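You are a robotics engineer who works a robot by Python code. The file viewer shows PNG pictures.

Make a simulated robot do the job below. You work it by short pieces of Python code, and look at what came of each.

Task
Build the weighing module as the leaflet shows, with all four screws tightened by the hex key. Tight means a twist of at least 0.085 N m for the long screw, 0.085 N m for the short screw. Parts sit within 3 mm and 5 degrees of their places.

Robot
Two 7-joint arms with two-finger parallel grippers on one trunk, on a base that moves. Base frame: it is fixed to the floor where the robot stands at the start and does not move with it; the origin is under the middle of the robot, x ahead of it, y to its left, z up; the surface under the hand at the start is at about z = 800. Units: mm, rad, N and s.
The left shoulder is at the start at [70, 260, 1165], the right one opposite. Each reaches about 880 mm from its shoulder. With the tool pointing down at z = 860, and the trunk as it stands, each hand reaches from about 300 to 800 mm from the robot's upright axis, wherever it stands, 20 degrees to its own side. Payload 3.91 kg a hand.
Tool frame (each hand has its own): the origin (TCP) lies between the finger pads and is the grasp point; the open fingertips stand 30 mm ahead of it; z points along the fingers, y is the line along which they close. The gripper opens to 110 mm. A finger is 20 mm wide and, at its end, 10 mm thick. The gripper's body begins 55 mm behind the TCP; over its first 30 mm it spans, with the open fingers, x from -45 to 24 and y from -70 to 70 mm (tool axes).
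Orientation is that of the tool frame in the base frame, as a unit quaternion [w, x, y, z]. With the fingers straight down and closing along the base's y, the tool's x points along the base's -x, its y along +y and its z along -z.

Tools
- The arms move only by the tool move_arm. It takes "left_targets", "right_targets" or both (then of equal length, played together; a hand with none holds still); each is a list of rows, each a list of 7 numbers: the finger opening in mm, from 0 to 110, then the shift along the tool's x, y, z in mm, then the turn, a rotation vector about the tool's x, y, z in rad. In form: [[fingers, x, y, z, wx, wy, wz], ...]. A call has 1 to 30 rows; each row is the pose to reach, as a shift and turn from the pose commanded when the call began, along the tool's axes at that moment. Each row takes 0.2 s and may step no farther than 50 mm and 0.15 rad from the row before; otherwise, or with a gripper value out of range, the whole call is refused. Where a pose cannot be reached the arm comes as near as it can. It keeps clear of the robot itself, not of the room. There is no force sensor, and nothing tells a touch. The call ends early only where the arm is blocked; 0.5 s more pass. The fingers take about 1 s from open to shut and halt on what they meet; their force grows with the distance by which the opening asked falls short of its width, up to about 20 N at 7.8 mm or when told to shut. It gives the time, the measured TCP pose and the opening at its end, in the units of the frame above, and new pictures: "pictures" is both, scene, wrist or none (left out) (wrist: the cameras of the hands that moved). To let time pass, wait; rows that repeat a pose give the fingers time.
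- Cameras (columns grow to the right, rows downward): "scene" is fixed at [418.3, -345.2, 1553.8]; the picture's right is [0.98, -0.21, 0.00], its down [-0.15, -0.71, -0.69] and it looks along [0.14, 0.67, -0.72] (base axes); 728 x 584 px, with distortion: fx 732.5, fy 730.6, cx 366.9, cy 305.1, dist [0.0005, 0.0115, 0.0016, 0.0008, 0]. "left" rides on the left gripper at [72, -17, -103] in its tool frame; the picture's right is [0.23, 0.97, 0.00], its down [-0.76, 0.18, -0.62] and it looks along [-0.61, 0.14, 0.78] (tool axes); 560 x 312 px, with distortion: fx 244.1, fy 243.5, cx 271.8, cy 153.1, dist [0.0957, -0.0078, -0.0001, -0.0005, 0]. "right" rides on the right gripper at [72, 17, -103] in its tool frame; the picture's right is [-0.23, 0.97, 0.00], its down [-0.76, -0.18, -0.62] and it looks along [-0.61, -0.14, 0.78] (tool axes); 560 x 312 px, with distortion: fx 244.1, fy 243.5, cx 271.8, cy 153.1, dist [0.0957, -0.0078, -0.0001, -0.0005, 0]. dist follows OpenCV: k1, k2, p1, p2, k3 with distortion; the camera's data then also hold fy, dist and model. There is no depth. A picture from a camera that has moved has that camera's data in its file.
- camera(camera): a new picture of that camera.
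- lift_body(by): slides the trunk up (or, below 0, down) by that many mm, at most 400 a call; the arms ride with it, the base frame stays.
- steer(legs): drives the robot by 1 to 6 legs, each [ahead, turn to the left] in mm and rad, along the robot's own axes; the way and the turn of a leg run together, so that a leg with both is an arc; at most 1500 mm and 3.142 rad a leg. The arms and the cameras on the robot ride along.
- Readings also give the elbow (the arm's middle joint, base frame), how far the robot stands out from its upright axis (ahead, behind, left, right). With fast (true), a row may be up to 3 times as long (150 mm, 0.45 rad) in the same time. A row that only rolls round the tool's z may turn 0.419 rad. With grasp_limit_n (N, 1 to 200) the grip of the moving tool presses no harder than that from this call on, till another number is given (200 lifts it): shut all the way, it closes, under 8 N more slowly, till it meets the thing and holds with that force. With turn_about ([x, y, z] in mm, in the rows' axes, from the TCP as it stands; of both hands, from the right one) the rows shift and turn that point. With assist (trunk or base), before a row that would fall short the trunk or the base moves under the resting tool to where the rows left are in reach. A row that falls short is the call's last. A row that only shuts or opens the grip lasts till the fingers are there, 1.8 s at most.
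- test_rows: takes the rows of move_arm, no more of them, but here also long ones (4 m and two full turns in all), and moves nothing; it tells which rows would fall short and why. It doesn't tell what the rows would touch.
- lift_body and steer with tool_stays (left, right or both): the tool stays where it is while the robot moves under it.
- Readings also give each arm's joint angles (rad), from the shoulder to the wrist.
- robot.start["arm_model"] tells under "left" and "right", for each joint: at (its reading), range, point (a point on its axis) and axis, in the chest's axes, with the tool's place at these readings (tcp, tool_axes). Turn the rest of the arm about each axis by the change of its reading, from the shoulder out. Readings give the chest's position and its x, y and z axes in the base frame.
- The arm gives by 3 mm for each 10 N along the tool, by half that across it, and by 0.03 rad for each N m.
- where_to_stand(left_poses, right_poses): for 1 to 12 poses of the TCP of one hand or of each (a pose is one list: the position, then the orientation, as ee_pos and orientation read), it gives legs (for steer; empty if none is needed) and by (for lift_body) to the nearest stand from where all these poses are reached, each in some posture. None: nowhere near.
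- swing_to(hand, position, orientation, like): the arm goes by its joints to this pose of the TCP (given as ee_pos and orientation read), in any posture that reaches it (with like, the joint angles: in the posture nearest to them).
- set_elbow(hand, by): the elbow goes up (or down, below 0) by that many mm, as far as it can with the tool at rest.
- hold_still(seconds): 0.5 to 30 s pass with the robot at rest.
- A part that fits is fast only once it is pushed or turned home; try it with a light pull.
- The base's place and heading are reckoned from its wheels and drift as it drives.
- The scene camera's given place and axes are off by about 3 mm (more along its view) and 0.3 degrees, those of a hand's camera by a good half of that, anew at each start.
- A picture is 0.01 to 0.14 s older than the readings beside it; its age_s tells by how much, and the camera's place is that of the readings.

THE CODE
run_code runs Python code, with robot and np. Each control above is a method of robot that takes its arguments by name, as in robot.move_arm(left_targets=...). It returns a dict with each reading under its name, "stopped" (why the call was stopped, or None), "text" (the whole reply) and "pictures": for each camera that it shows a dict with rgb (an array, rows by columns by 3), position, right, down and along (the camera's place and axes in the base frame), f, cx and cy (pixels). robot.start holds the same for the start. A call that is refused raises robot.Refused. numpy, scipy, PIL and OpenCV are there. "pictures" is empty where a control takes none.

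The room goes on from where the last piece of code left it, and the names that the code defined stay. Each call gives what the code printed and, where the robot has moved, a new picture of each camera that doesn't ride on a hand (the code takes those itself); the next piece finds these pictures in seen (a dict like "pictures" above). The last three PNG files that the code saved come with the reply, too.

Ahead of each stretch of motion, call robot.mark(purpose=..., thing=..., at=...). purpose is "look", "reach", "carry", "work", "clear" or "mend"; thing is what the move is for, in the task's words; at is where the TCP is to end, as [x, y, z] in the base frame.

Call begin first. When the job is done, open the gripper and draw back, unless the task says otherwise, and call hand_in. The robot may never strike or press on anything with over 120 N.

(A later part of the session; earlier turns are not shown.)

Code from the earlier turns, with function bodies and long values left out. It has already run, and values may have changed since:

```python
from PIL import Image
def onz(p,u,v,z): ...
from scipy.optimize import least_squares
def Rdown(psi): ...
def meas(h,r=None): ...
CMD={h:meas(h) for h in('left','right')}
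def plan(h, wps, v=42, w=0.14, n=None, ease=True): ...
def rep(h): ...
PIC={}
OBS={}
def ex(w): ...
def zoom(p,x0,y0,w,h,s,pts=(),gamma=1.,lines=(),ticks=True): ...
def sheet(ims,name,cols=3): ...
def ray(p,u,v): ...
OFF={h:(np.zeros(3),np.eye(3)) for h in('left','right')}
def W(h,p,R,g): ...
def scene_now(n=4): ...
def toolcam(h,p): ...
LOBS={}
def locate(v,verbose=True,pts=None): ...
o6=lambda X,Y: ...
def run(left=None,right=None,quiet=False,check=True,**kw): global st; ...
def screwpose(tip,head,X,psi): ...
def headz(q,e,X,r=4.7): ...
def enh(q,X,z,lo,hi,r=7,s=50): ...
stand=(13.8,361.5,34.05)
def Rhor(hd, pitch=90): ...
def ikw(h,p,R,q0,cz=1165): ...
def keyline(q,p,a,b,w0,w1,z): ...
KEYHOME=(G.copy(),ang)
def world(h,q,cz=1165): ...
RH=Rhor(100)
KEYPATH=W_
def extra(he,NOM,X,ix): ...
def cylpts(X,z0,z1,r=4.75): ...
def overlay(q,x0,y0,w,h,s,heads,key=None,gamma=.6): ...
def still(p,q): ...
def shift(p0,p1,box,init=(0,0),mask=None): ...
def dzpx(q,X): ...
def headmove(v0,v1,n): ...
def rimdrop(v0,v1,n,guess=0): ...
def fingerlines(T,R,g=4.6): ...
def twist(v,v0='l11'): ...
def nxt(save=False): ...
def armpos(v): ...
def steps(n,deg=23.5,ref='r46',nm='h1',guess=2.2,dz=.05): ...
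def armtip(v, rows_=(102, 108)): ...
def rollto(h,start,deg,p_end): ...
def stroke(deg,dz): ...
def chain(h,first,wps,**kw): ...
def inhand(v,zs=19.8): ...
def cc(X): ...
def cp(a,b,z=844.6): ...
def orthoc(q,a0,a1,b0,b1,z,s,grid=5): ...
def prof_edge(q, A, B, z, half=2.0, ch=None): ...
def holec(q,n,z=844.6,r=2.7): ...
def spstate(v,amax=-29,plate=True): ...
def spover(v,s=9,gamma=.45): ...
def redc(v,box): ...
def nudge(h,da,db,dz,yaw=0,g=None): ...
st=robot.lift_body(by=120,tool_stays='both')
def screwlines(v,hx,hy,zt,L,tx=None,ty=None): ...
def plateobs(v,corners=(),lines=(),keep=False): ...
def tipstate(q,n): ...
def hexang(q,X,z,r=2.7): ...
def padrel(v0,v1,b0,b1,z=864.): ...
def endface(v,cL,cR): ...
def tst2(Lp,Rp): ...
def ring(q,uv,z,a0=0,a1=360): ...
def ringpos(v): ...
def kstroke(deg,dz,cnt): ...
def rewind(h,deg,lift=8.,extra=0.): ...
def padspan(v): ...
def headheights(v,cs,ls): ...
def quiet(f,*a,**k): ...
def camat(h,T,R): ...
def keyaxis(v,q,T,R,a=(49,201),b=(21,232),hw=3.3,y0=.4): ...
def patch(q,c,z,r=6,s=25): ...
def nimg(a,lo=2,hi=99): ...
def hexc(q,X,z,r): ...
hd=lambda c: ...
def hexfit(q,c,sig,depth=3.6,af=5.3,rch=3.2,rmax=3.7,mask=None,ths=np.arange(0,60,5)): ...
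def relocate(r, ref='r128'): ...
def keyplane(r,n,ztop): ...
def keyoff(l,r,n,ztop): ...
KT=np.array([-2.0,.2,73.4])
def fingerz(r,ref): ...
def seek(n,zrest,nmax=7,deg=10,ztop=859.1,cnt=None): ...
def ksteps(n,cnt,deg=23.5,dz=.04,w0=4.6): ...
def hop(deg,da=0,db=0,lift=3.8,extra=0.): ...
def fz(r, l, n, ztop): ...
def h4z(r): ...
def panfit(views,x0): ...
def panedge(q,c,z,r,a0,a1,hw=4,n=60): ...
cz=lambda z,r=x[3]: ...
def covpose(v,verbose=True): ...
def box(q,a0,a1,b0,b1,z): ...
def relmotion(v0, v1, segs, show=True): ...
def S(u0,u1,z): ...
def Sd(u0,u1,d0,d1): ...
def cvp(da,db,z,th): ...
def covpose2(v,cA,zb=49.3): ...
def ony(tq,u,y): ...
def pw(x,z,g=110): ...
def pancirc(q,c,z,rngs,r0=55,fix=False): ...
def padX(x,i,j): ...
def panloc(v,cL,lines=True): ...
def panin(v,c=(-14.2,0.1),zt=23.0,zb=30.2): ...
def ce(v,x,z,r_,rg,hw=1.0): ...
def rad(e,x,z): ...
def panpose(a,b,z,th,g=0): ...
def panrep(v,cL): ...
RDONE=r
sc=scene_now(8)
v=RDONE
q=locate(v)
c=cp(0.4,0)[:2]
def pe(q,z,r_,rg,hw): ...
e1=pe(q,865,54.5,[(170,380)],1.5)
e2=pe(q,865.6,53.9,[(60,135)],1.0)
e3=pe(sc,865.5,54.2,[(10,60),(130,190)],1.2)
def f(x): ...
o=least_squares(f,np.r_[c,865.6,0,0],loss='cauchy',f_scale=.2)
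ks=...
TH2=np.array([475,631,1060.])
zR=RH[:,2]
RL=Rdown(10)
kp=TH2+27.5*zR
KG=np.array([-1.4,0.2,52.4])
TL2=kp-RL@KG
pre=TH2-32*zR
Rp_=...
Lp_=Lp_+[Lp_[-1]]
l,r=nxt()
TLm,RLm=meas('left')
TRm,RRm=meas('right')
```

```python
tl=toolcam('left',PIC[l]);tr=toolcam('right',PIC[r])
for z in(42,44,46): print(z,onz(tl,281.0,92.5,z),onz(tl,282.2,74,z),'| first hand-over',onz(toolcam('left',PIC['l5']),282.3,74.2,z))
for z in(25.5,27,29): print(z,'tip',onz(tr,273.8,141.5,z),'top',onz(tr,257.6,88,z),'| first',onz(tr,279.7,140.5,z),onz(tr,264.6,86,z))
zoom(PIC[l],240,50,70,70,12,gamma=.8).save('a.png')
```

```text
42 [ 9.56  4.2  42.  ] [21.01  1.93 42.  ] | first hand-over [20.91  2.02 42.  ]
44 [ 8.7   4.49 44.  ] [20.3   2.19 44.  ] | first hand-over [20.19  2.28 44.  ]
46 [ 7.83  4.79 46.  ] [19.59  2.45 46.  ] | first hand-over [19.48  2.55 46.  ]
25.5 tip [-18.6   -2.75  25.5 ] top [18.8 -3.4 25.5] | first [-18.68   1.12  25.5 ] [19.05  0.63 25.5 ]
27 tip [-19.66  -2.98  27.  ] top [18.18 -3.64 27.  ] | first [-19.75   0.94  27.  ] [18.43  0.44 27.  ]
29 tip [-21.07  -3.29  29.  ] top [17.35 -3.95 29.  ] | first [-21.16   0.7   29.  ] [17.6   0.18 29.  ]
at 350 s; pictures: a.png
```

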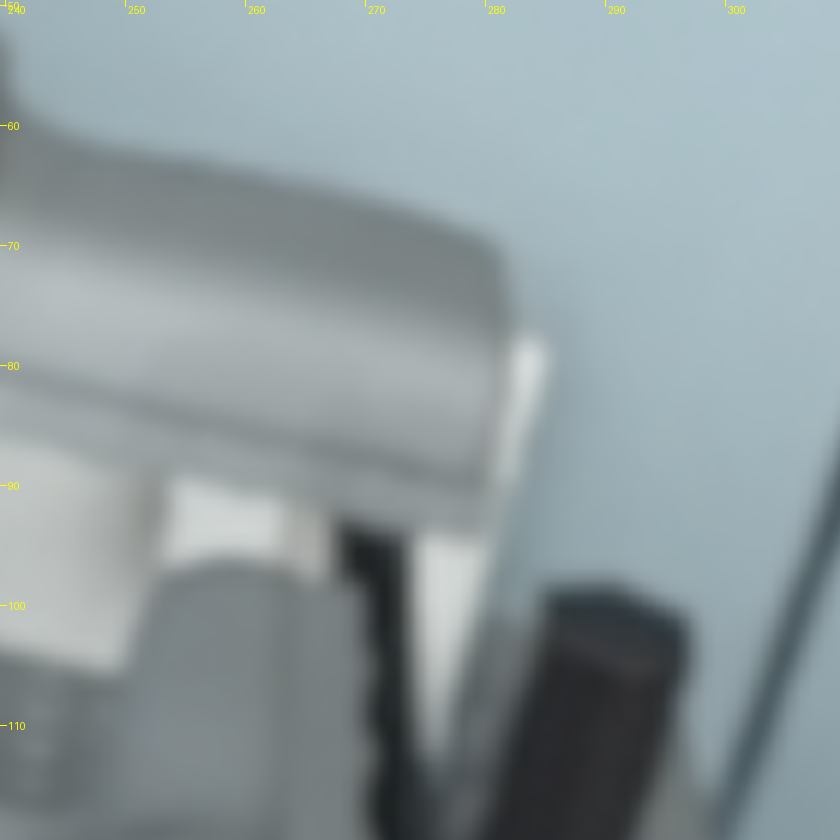

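```python
p0,R0=CMD['right'];p1=p0+R0@np.array([0.8,-3.3,-1.0])
run(right=[(p1,R0,14),(p1,R0,0)])
l,r=nxt()
sheet([zoom(PIC[k],190,20,180,160,5,gamma=.8) for k in(r,l)],'a.png',2)
TLm,RLm=meas('left');TRm,RRm=meas('right');print('key grip point in right tool',RRm.T@(TLm+RLm@KG-TRm),st['left_gripper_width'])
```

```text
right p [ 473.3  631.2 1060.1] psi 31.5 z [-171.  985.    3.] g 5.0 | err [ 2.88  3.26 -1.4 ] mrad [ 4.7 -7.6 -2.3] | q [ 0.96  0.71 -1.55  1.9   0.22  0.03 -2.13]
key grip point in right tool [-0.4   0.48 27.54] 4.8
at 350 s; pictures: scene, a.png
```

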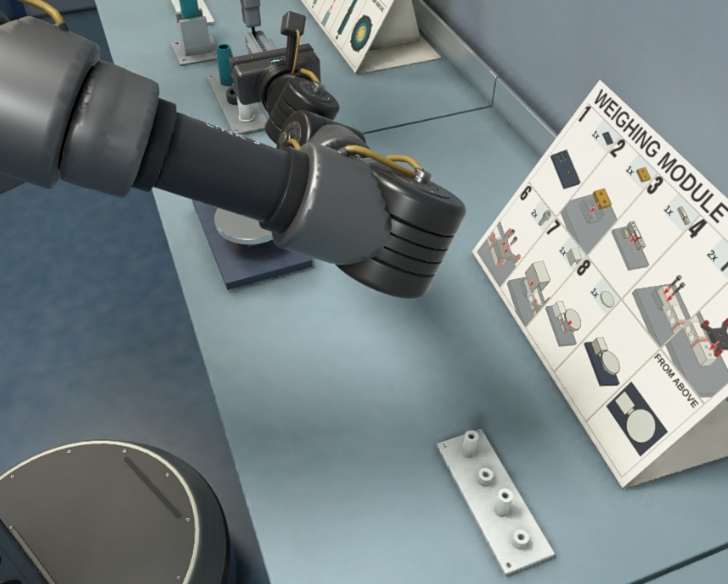

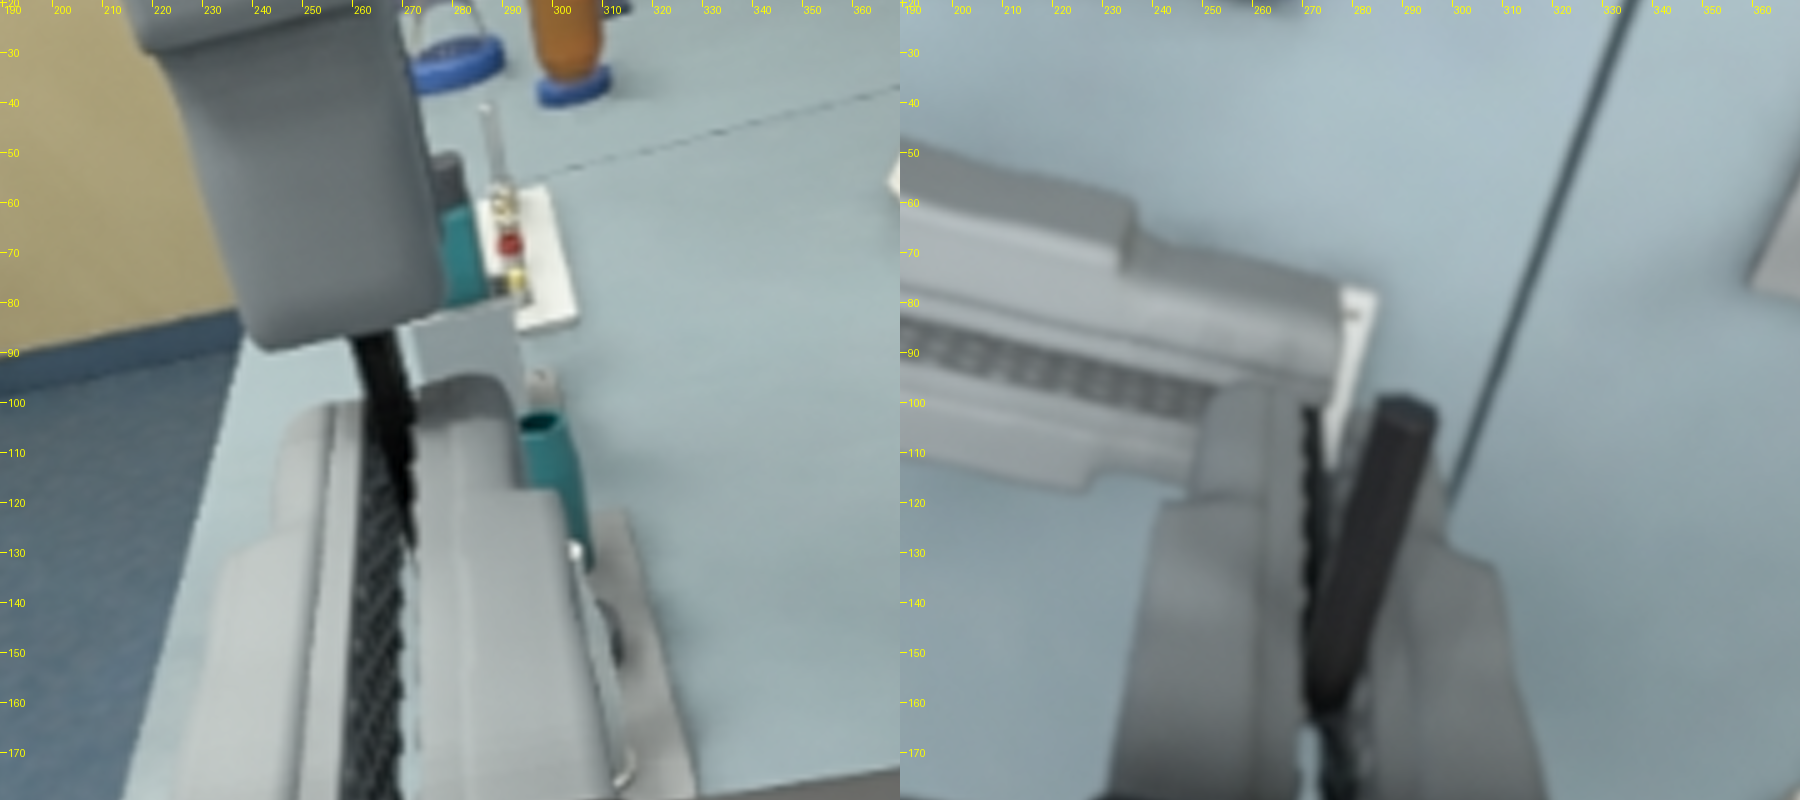

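```python
p0,R0=CMD['left']
robot.mark(purpose='clear',thing='hex key',at=[float(x) for x in p0+[-8,8,80]])
run(left=[(p0,R0,20),(p0+[0,0,3],R0,45),(p0+[0,0,25],R0,60),(p0+[-2,2,58],R0,70),(p0+[-8,8,80],R0,70)])
l,r=nxt();print(st['right_gripper_width'])
sheet([zoom(PIC[k],170,0,220,180,4,gamma=.8) for k in(r,l)],'a.png',2)
```

```text
left p [ 461.1  666.9 1195.3] psi 9.8 z [   -2.    -4. -1000.] g 69.7 | err [0.72 0.96 2.4 ] mrad [-4.2  1.6 -4.3] | q [ 2.12 -0.08 -1.95  1.34 -1.29  0.63  2.55]
4.9
at 352 s; pictures: scene, a.png
```

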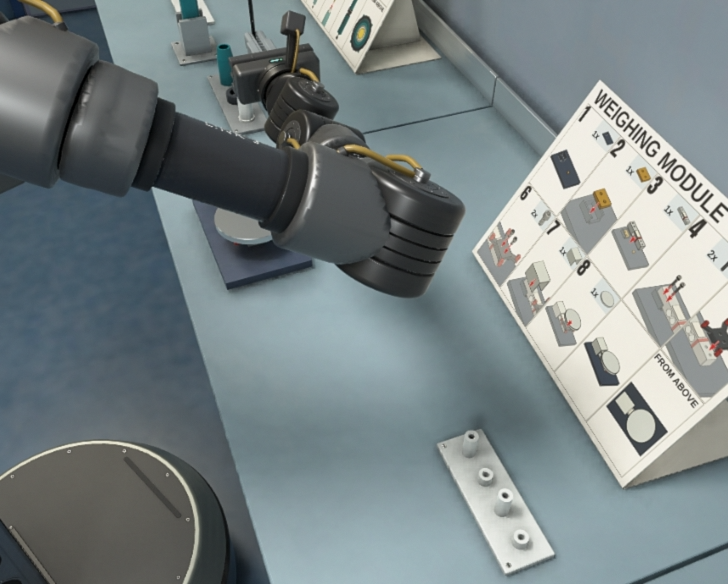

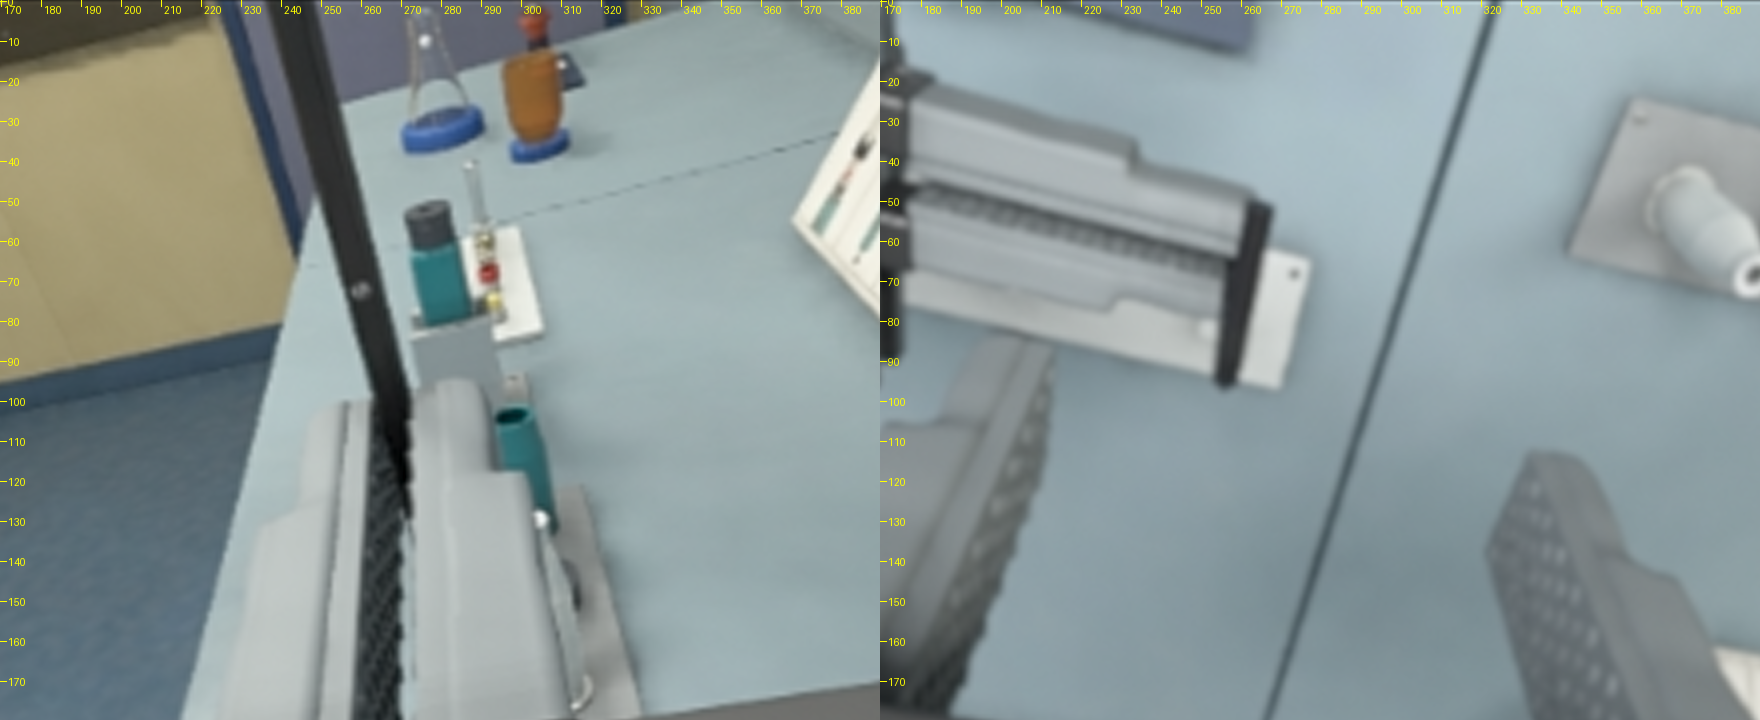

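```python
OFF['right']=(np.array([1.0,1.0,-.7]),np.eye(3))
KH=KEYHOME[0];Rk=Rdown(KEYHOME[1])
wp=[(p+[0,0,120],R,0) for p,R,g in KEYPATH[-2::-1]]+[W('right',KH+[0,0,150],Rk,0)]
Rp_=plan('right',wp)
Lp_=plan('left',[W('left',(385,720,1215),345,100)],n=len(Rp_))
print(len(Rp_),tst2(Lp_,Rp_))
for (a,Ra,_),(b,Rb,g) in list(zip(Lp_,Rp_)): print(b.round(),(b+Rb@[72,0,28]).round(),'camR',(b+Rb@[72,17,-103]).round(),'L',a.round())
```

```text
27 every row is in reach
[ 477.  627. 1062.] [ 475.  658. 1132.] camR [ 517.  533. 1137.] L [ 459.  667. 1193.]
[ 489.  626. 1062.] [ 492.  663. 1129.] camR [ 539.  540. 1141.] L [ 456.  669. 1194.]
[ 500.  624. 1062.] [ 508.  668. 1125.] camR [ 560.  548. 1143.] L [ 453.  671. 1195.]
[ 510.  621. 1062.] [ 523.  672. 1119.] camR [ 578.  555. 1146.] L [ 450.  673. 1196.]
[ 520.  619. 1063.] [ 537.  675. 1113.] camR [ 595.  561. 1147.] L [ 447.  675. 1197.]
[ 530.  616. 1064.] [ 551.  677. 1106.] camR [ 611.  567. 1147.] L [ 444.  678. 1198.]
[ 539.  613. 1064.] [ 565.  678. 1098.] camR [ 625.  571. 1147.] L [ 441.  680. 1199.]
[ 549.  611. 1065.] [ 579.  678. 1089.] camR [ 640.  575. 1146.] L [ 438.  682. 1199.]
[ 558.  609. 1065.] [ 593.  676. 1079.] camR [ 653.  578. 1143.] L [ 435.  684. 1200.]
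[ 568.  606. 1065.] [ 607.  673. 1070.] camR [ 664.  578. 1142.] L [ 433.  686. 1201.]
[ 577.  604. 1065.] [ 620.  668. 1061.] camR [ 676.  578. 1140.] L [ 430.  688. 1202.]
[ 586.  601. 1065.] [ 633.  661. 1052.] camR [ 686.  576. 1138.] L [ 427.  690. 1203.]
[ 595.  599. 1064.] [ 646.  653. 1044.] camR [ 695.  572. 1136.] L [ 424.  692. 1204.]
[ 603.  597. 1063.] [ 659.  643. 1036.] camR [ 704.  568. 1135.] L [ 421.  694. 1205.]
[ 612.  595. 1062.] [ 670.  633. 1029.] camR [ 712.  563. 1133.] L [ 418.  696. 1206.]
[ 620.  592. 1060.] [ 682.  622. 1024.] camR [ 717.  556. 1133.] L [ 415.  698. 1206.]
[ 629.  590. 1058.] [ 693.  610. 1019.] camR [ 722.  550. 1133.] L [ 412.  701. 1207.]
[ 637.  588. 1055.] [ 702.  597. 1015.] camR [ 727.  544. 1133.] L [ 409.  703. 1208.]
[ 645.  586. 1052.] [ 710.  585. 1011.] camR [ 729.  536. 1133.] L [ 406.  705. 1209.]
[ 653.  584. 1049.] [ 718.  572. 1009.] camR [ 730.  529. 1133.] L [ 403.  707. 1210.]
[ 660.  582. 1045.] [ 723.  560. 1006.] camR [ 731.  523. 1133.] L [ 400.  709. 1211.]
[ 668.  580. 1041.] [ 728.  548. 1003.] camR [ 730.  518. 1132.] L [ 397.  711. 1212.]
[ 675.  577. 1037.] [ 730.  537. 1002.] camR [ 727.  512. 1132.] L [ 395.  713. 1213.]
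[ 681.  575. 1032.] [ 732.  526. 1000.] camR [ 723.  507. 1130.] L [ 392.  715. 1213.]
[ 689.  573. 1024.] [734. 517. 995.] camR [ 721.  504. 1126.] L [ 389.  717. 1214.]
[ 702.  575. 1002.] [740. 514. 974.] camR [ 725.  505. 1105.] L [ 386.  719. 1215.]
[710. 577. 981.] [745. 514. 953.] camR [ 730.  506. 1084.] L [ 385.  720. 1215.]
at 352 s; pictures: scene
```

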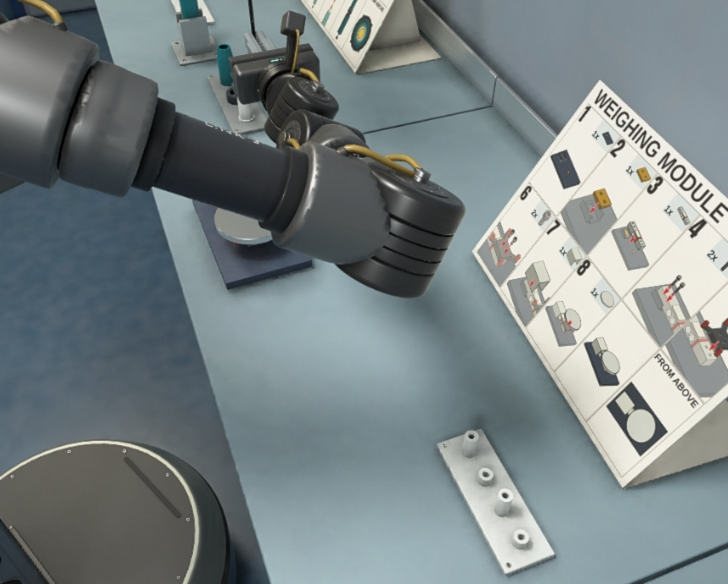

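```python
robot.mark(purpose='carry',thing='hex key',at=[float(x) for x in KH])
run(left=Lp_,right=Rp_)
print({k:v for k,v in st.items() if 'elbow' in k or 'chest' in k})
l,r=nxt()
sheet([zoom(PIC[k],120,0,320,200,3,gamma=.8) for k in('r38',r)],'a.png',2)
```

```text
left p [ 384.3  718.9 1217.1] psi -15.1 z [    2.    -0. -1000.] g 99.8 | err [-0.2 -1.4  1.6] mrad [-0.3 -2.  -1.1] | q [ 2.24  0.17 -1.98  1.7  -1.2   0.61  2.22]
right p [712.9 578.2 979.6] psi 118.6 z [   -6.     1. -1000.] g 4.9 | err [ 2.97  0.81 -1.8 ] mrad [ 1.3  6.2 -5.8] | q [ 1.56 -0.05 -2.41  0.37 -1.18  0.77  0.68]
{'left_elbow': [155.8, 819.2, 1517.2], 'right_elbow': [505.5, 432.2, 1267.3], 'chest position': [13.3, 362.0, 1297.1], 'chest axes': [[0.8271, 0.562, -0.0003], [-0.562, 0.8271, -0.0002], [0.0001, 0.0003, 1.0]]}
at 359 s; pictures: scene, a.png
```

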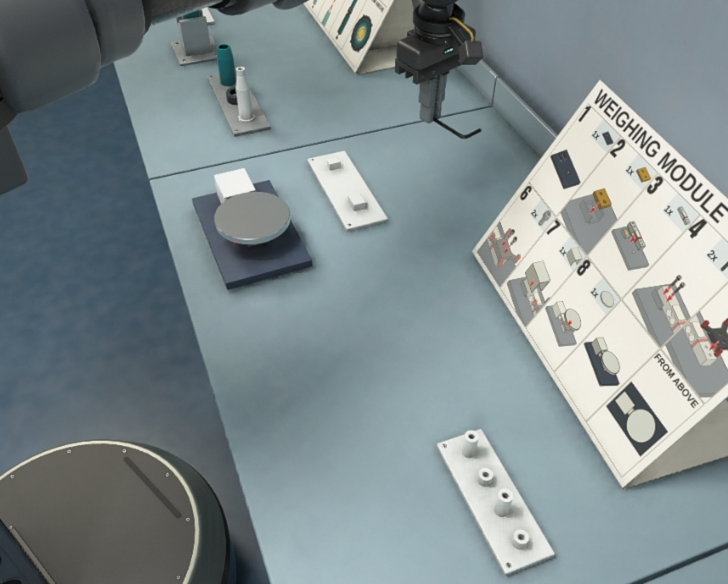

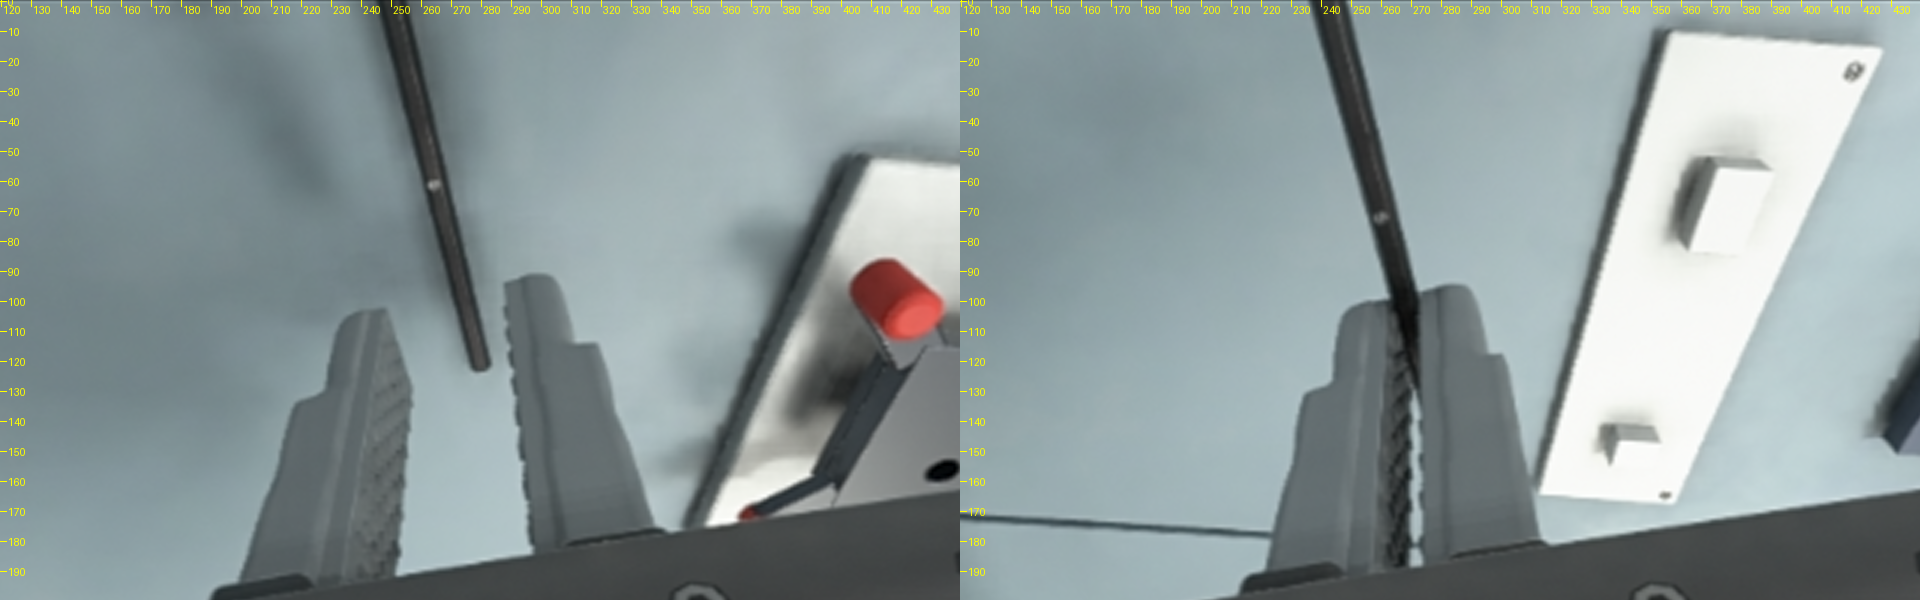

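```python
zs={h:meas(h)[0][2] for h in('left','right')}
st=robot.lift_body(by=-132);print(st['stopped'],st['chest position'])
for h in('left','right'): CMD[h]=(CMD[h][0]+[0,0,-132],CMD[h][1]);rep(h)
l,r=nxt();sc=scene_now(8)
sheet([zoom(PIC['s1'],400,110,120,110,7,gamma=.8),zoom(sc,400,110,120,110,7,gamma=.8)],'a.png',2)
```

```text
None [13.5, 362.6, 1167.5]
left p [ 384.8  719.1 1084.6] psi -15.1 z [    2.     2. -1000.] g 99.8 | err [ 0.3 -1.2  1.1] mrad [ 1.7 -2.2 -1.1] | q [ 2.23  0.17 -1.98  1.7  -1.2   0.6   2.22]
right p [712.1 578.6 848. ] psi 118.6 z [   -6.     1. -1000.] g 4.9 | err [ 2.17  1.21 -1.4 ] mrad [ 1.3  6.2 -5.8] | q [ 1.55 -0.05 -2.42  0.37 -1.17  0.77  0.69]
at 361 s; pictures: scene, a.png
```

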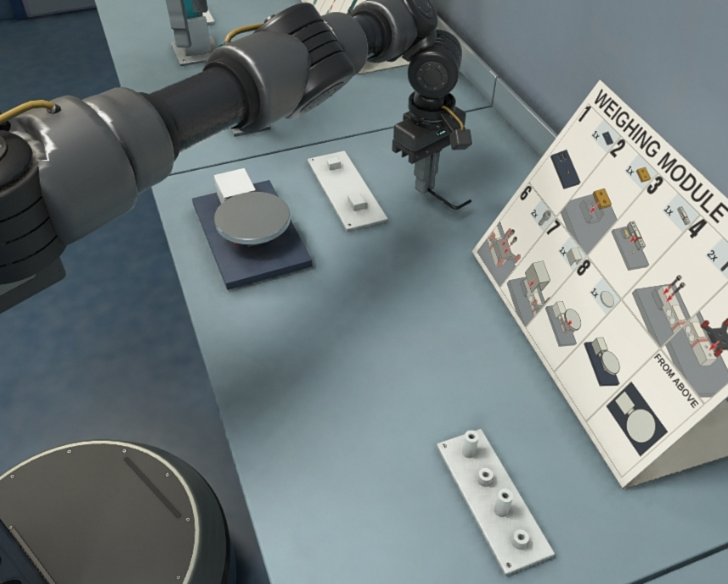

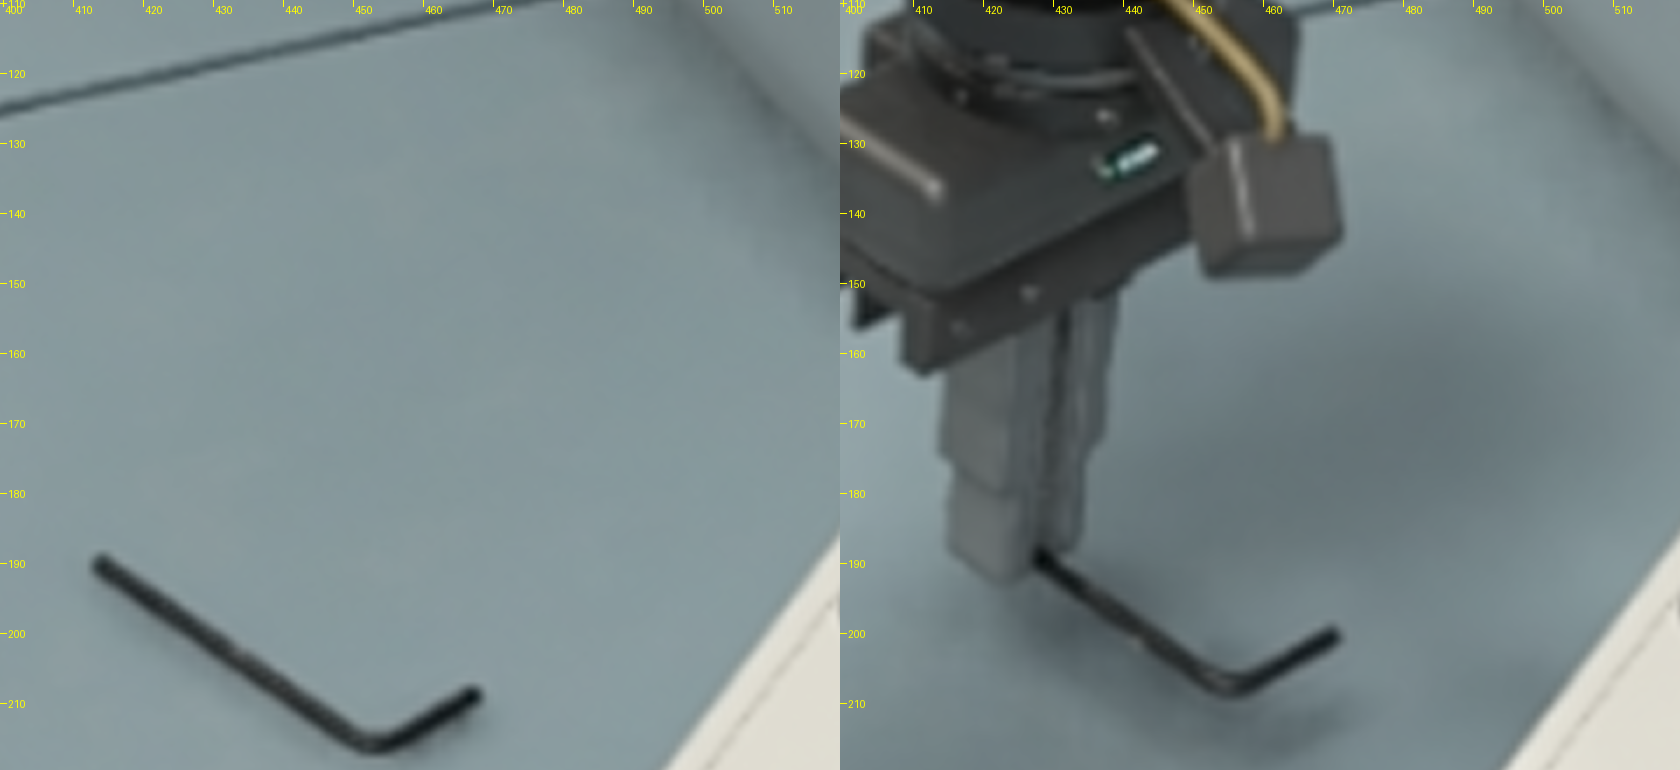

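```python
OFF['right']=(np.array([2.2,1.0,-1.3]),ex([.001,.005,-.005]))
run(right=[W('right',KH+[-.5,.3,8],Rk,0),W('right',KH+[-.8,.5,1.5],Rk,0),W('right',KH+[-.8,.5,-.2],Rk,0)])
robot.mark(purpose='clear',thing='hex key',at=[655.,520.,980.])
p0,R0=CMD['right']
first=[(p0,R0,16),(p0+[0,0,3],R0,32)]
P=chain('right',first,[(p0+[-3,-3,40],R0,60),W('right',(655,520,980),125,100)])
run(right=P)
l,r=nxt();sc=scene_now(12)
sheet([zoom(PIC['s1'],395,165,100,70,8,gamma=.8),zoom(sc,395,165,100,70,8,gamma=.8)],'a.png',2)
Image.fromarray(PIC[l]['rgb']).resize((1680,936),Image.BICUBIC).save('b.png')
A=np.asarray(PIC['s1']['rgb']);B=np.asarray(sc['rgb'])
sheet([Image.fromarray(A).resize((946,759),Image.BICUBIC),Image.fromarray(B).resize((946,759),Image.BICUBIC)],'c.png',2)
```

```text
right p [710.4 579.9 831.2] psi 119.2 z [    4.    -0. -1000.] g 4.9 | err [ 2.47  2.01 -0.6 ] mrad [ 0.7  0.5 -0.2] | q [ 1.52 -0.06 -2.4   0.36 -1.15  0.73  0.69]
right p [656.5 519.5 982.3] psi 125.2 z [    2.    -1. -1000.] g 99.7 | err [3.7 0.5 1. ] mrad [ 0.1  3.2 -1. ] | q [ 1.96  0.33 -2.11  1.31 -1.27  0.45  0.93]
at 364 s; pictures: scene, a.png, b.png, c.png
```

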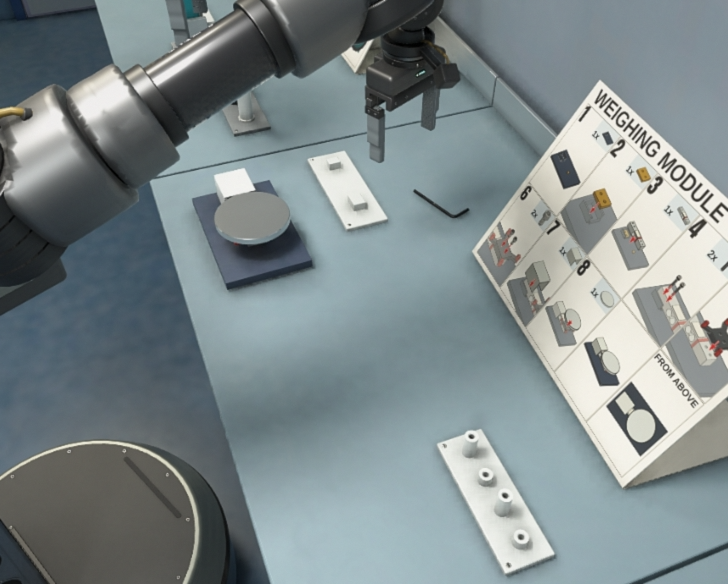

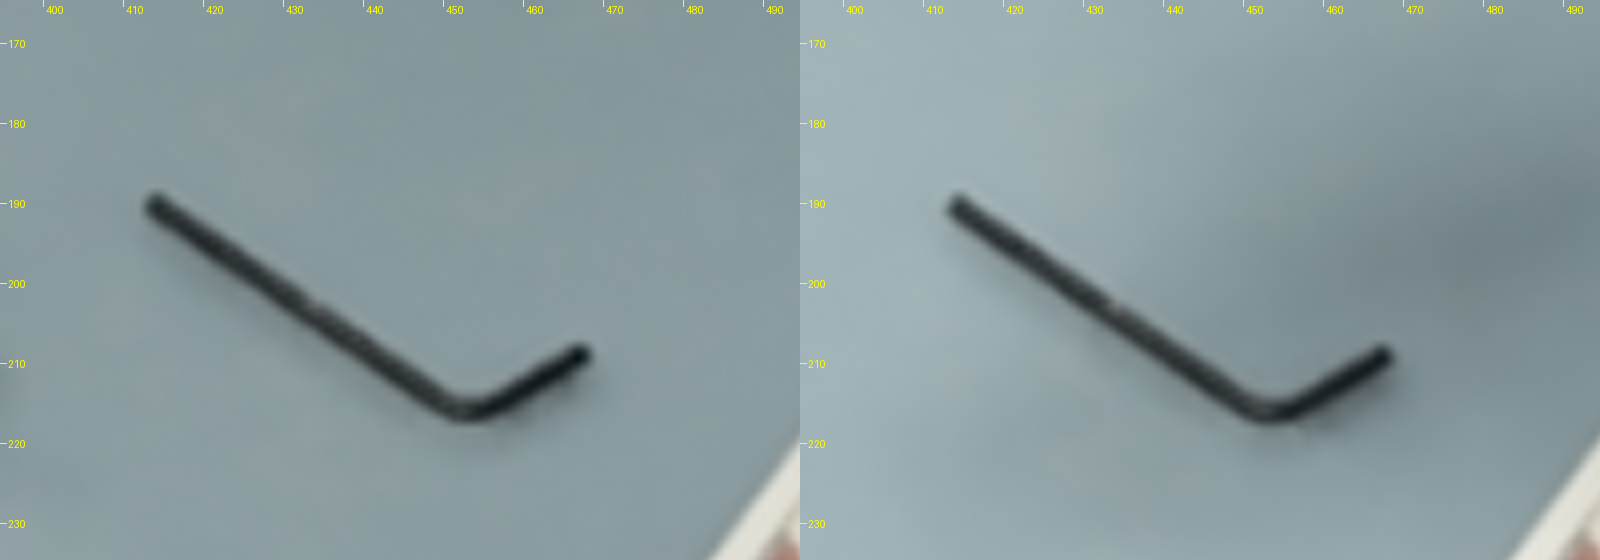

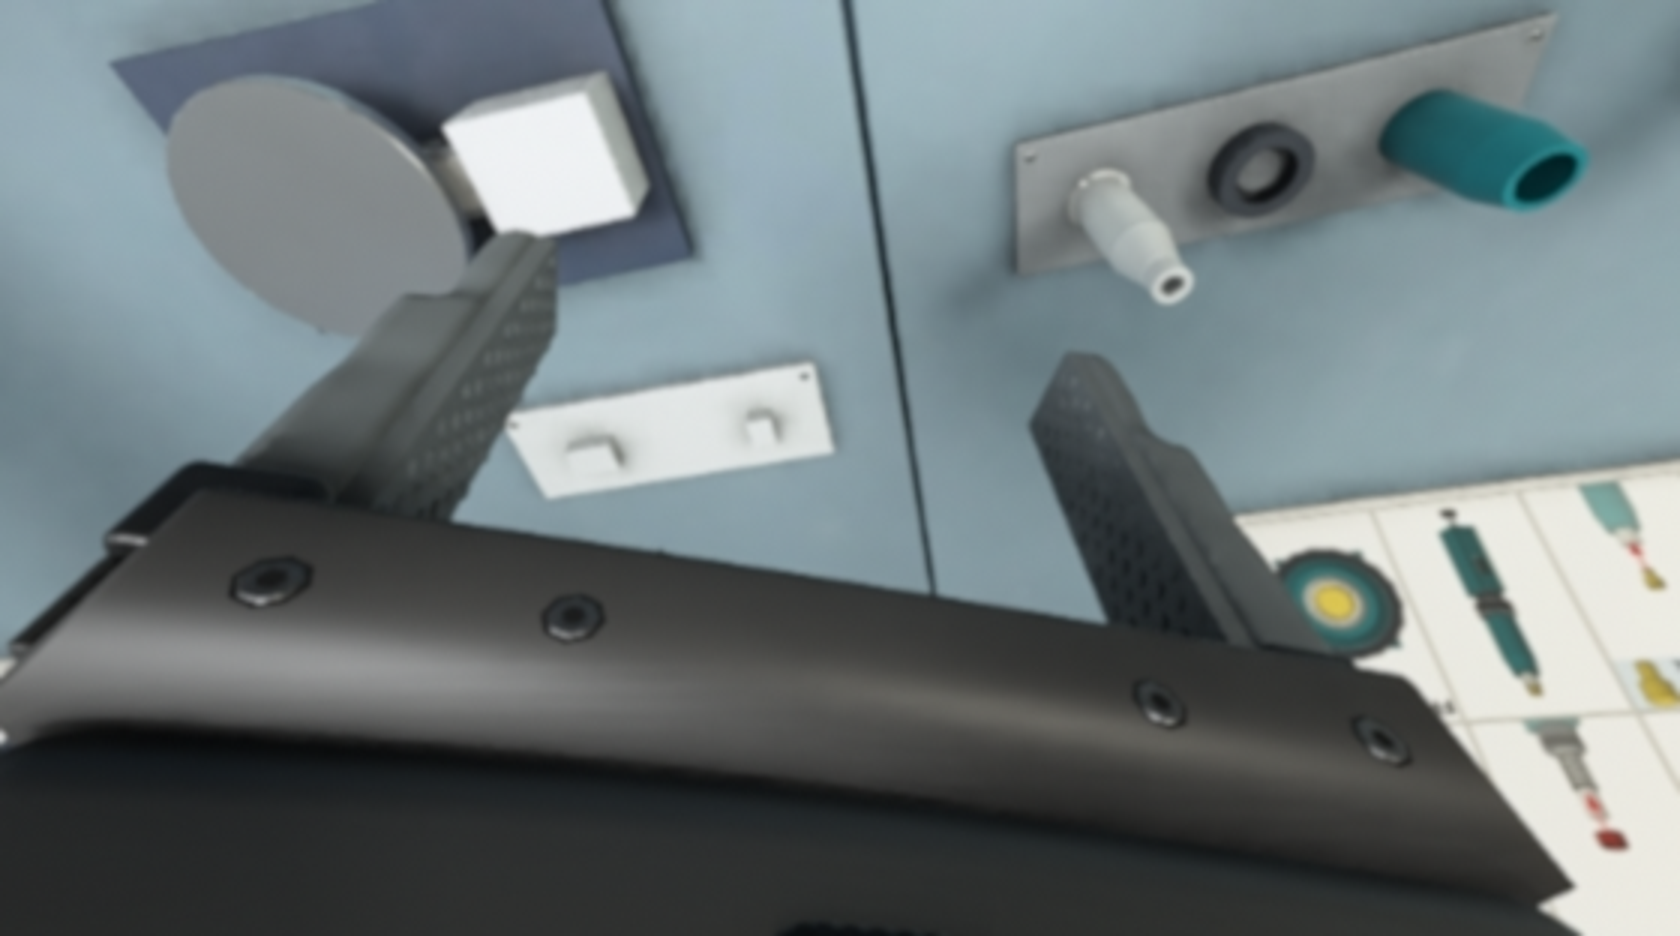

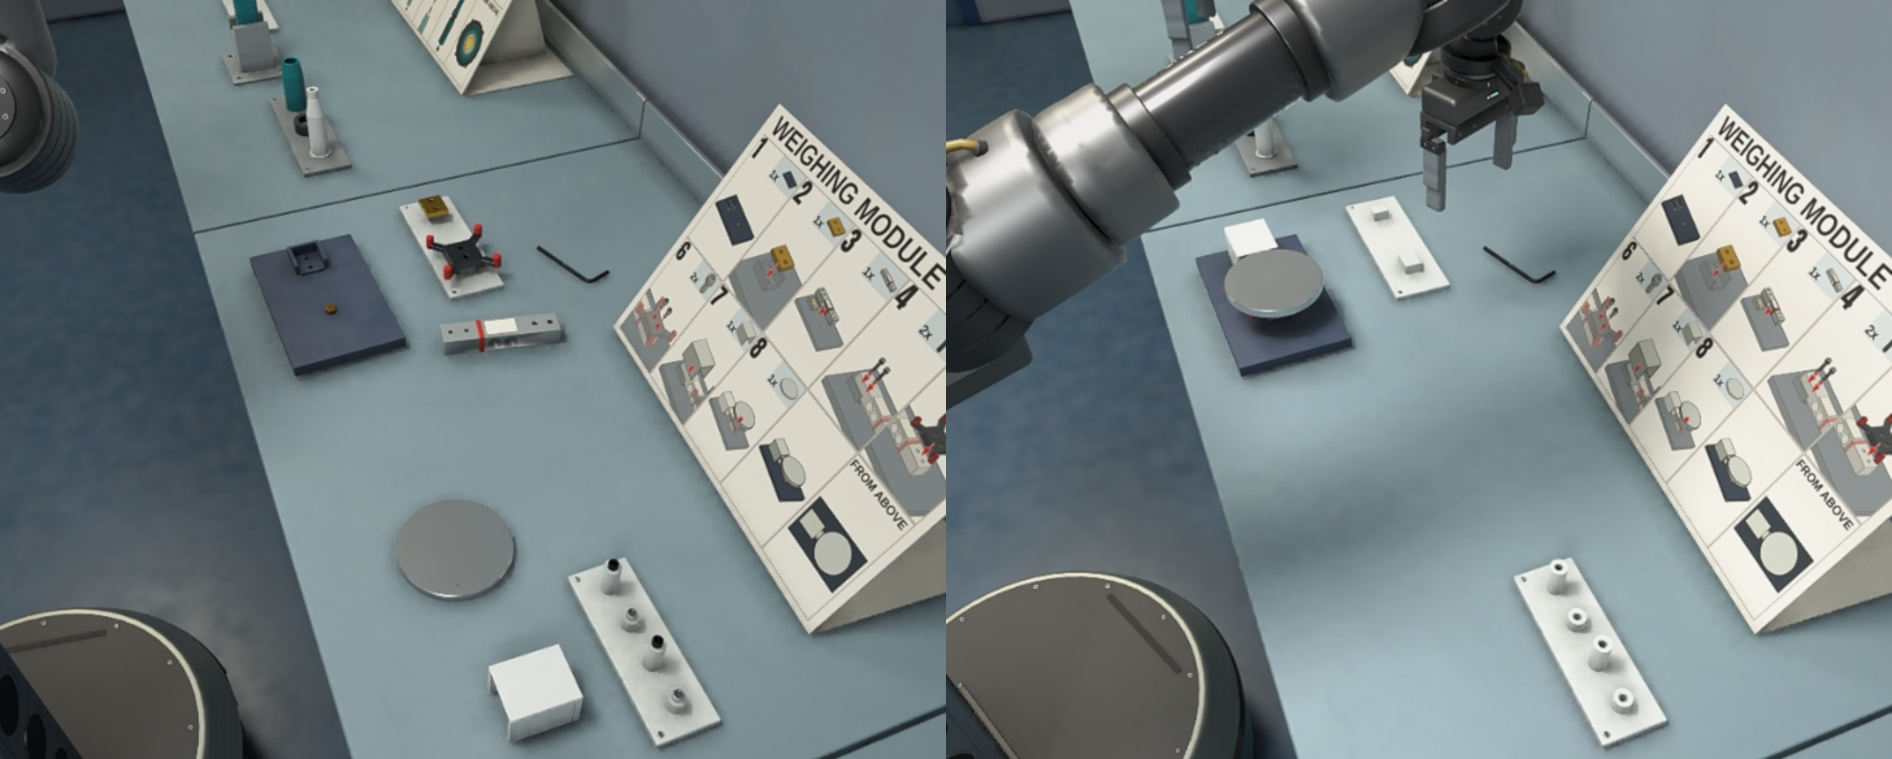

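Request:
hand_in()

```text
Handed in.
```

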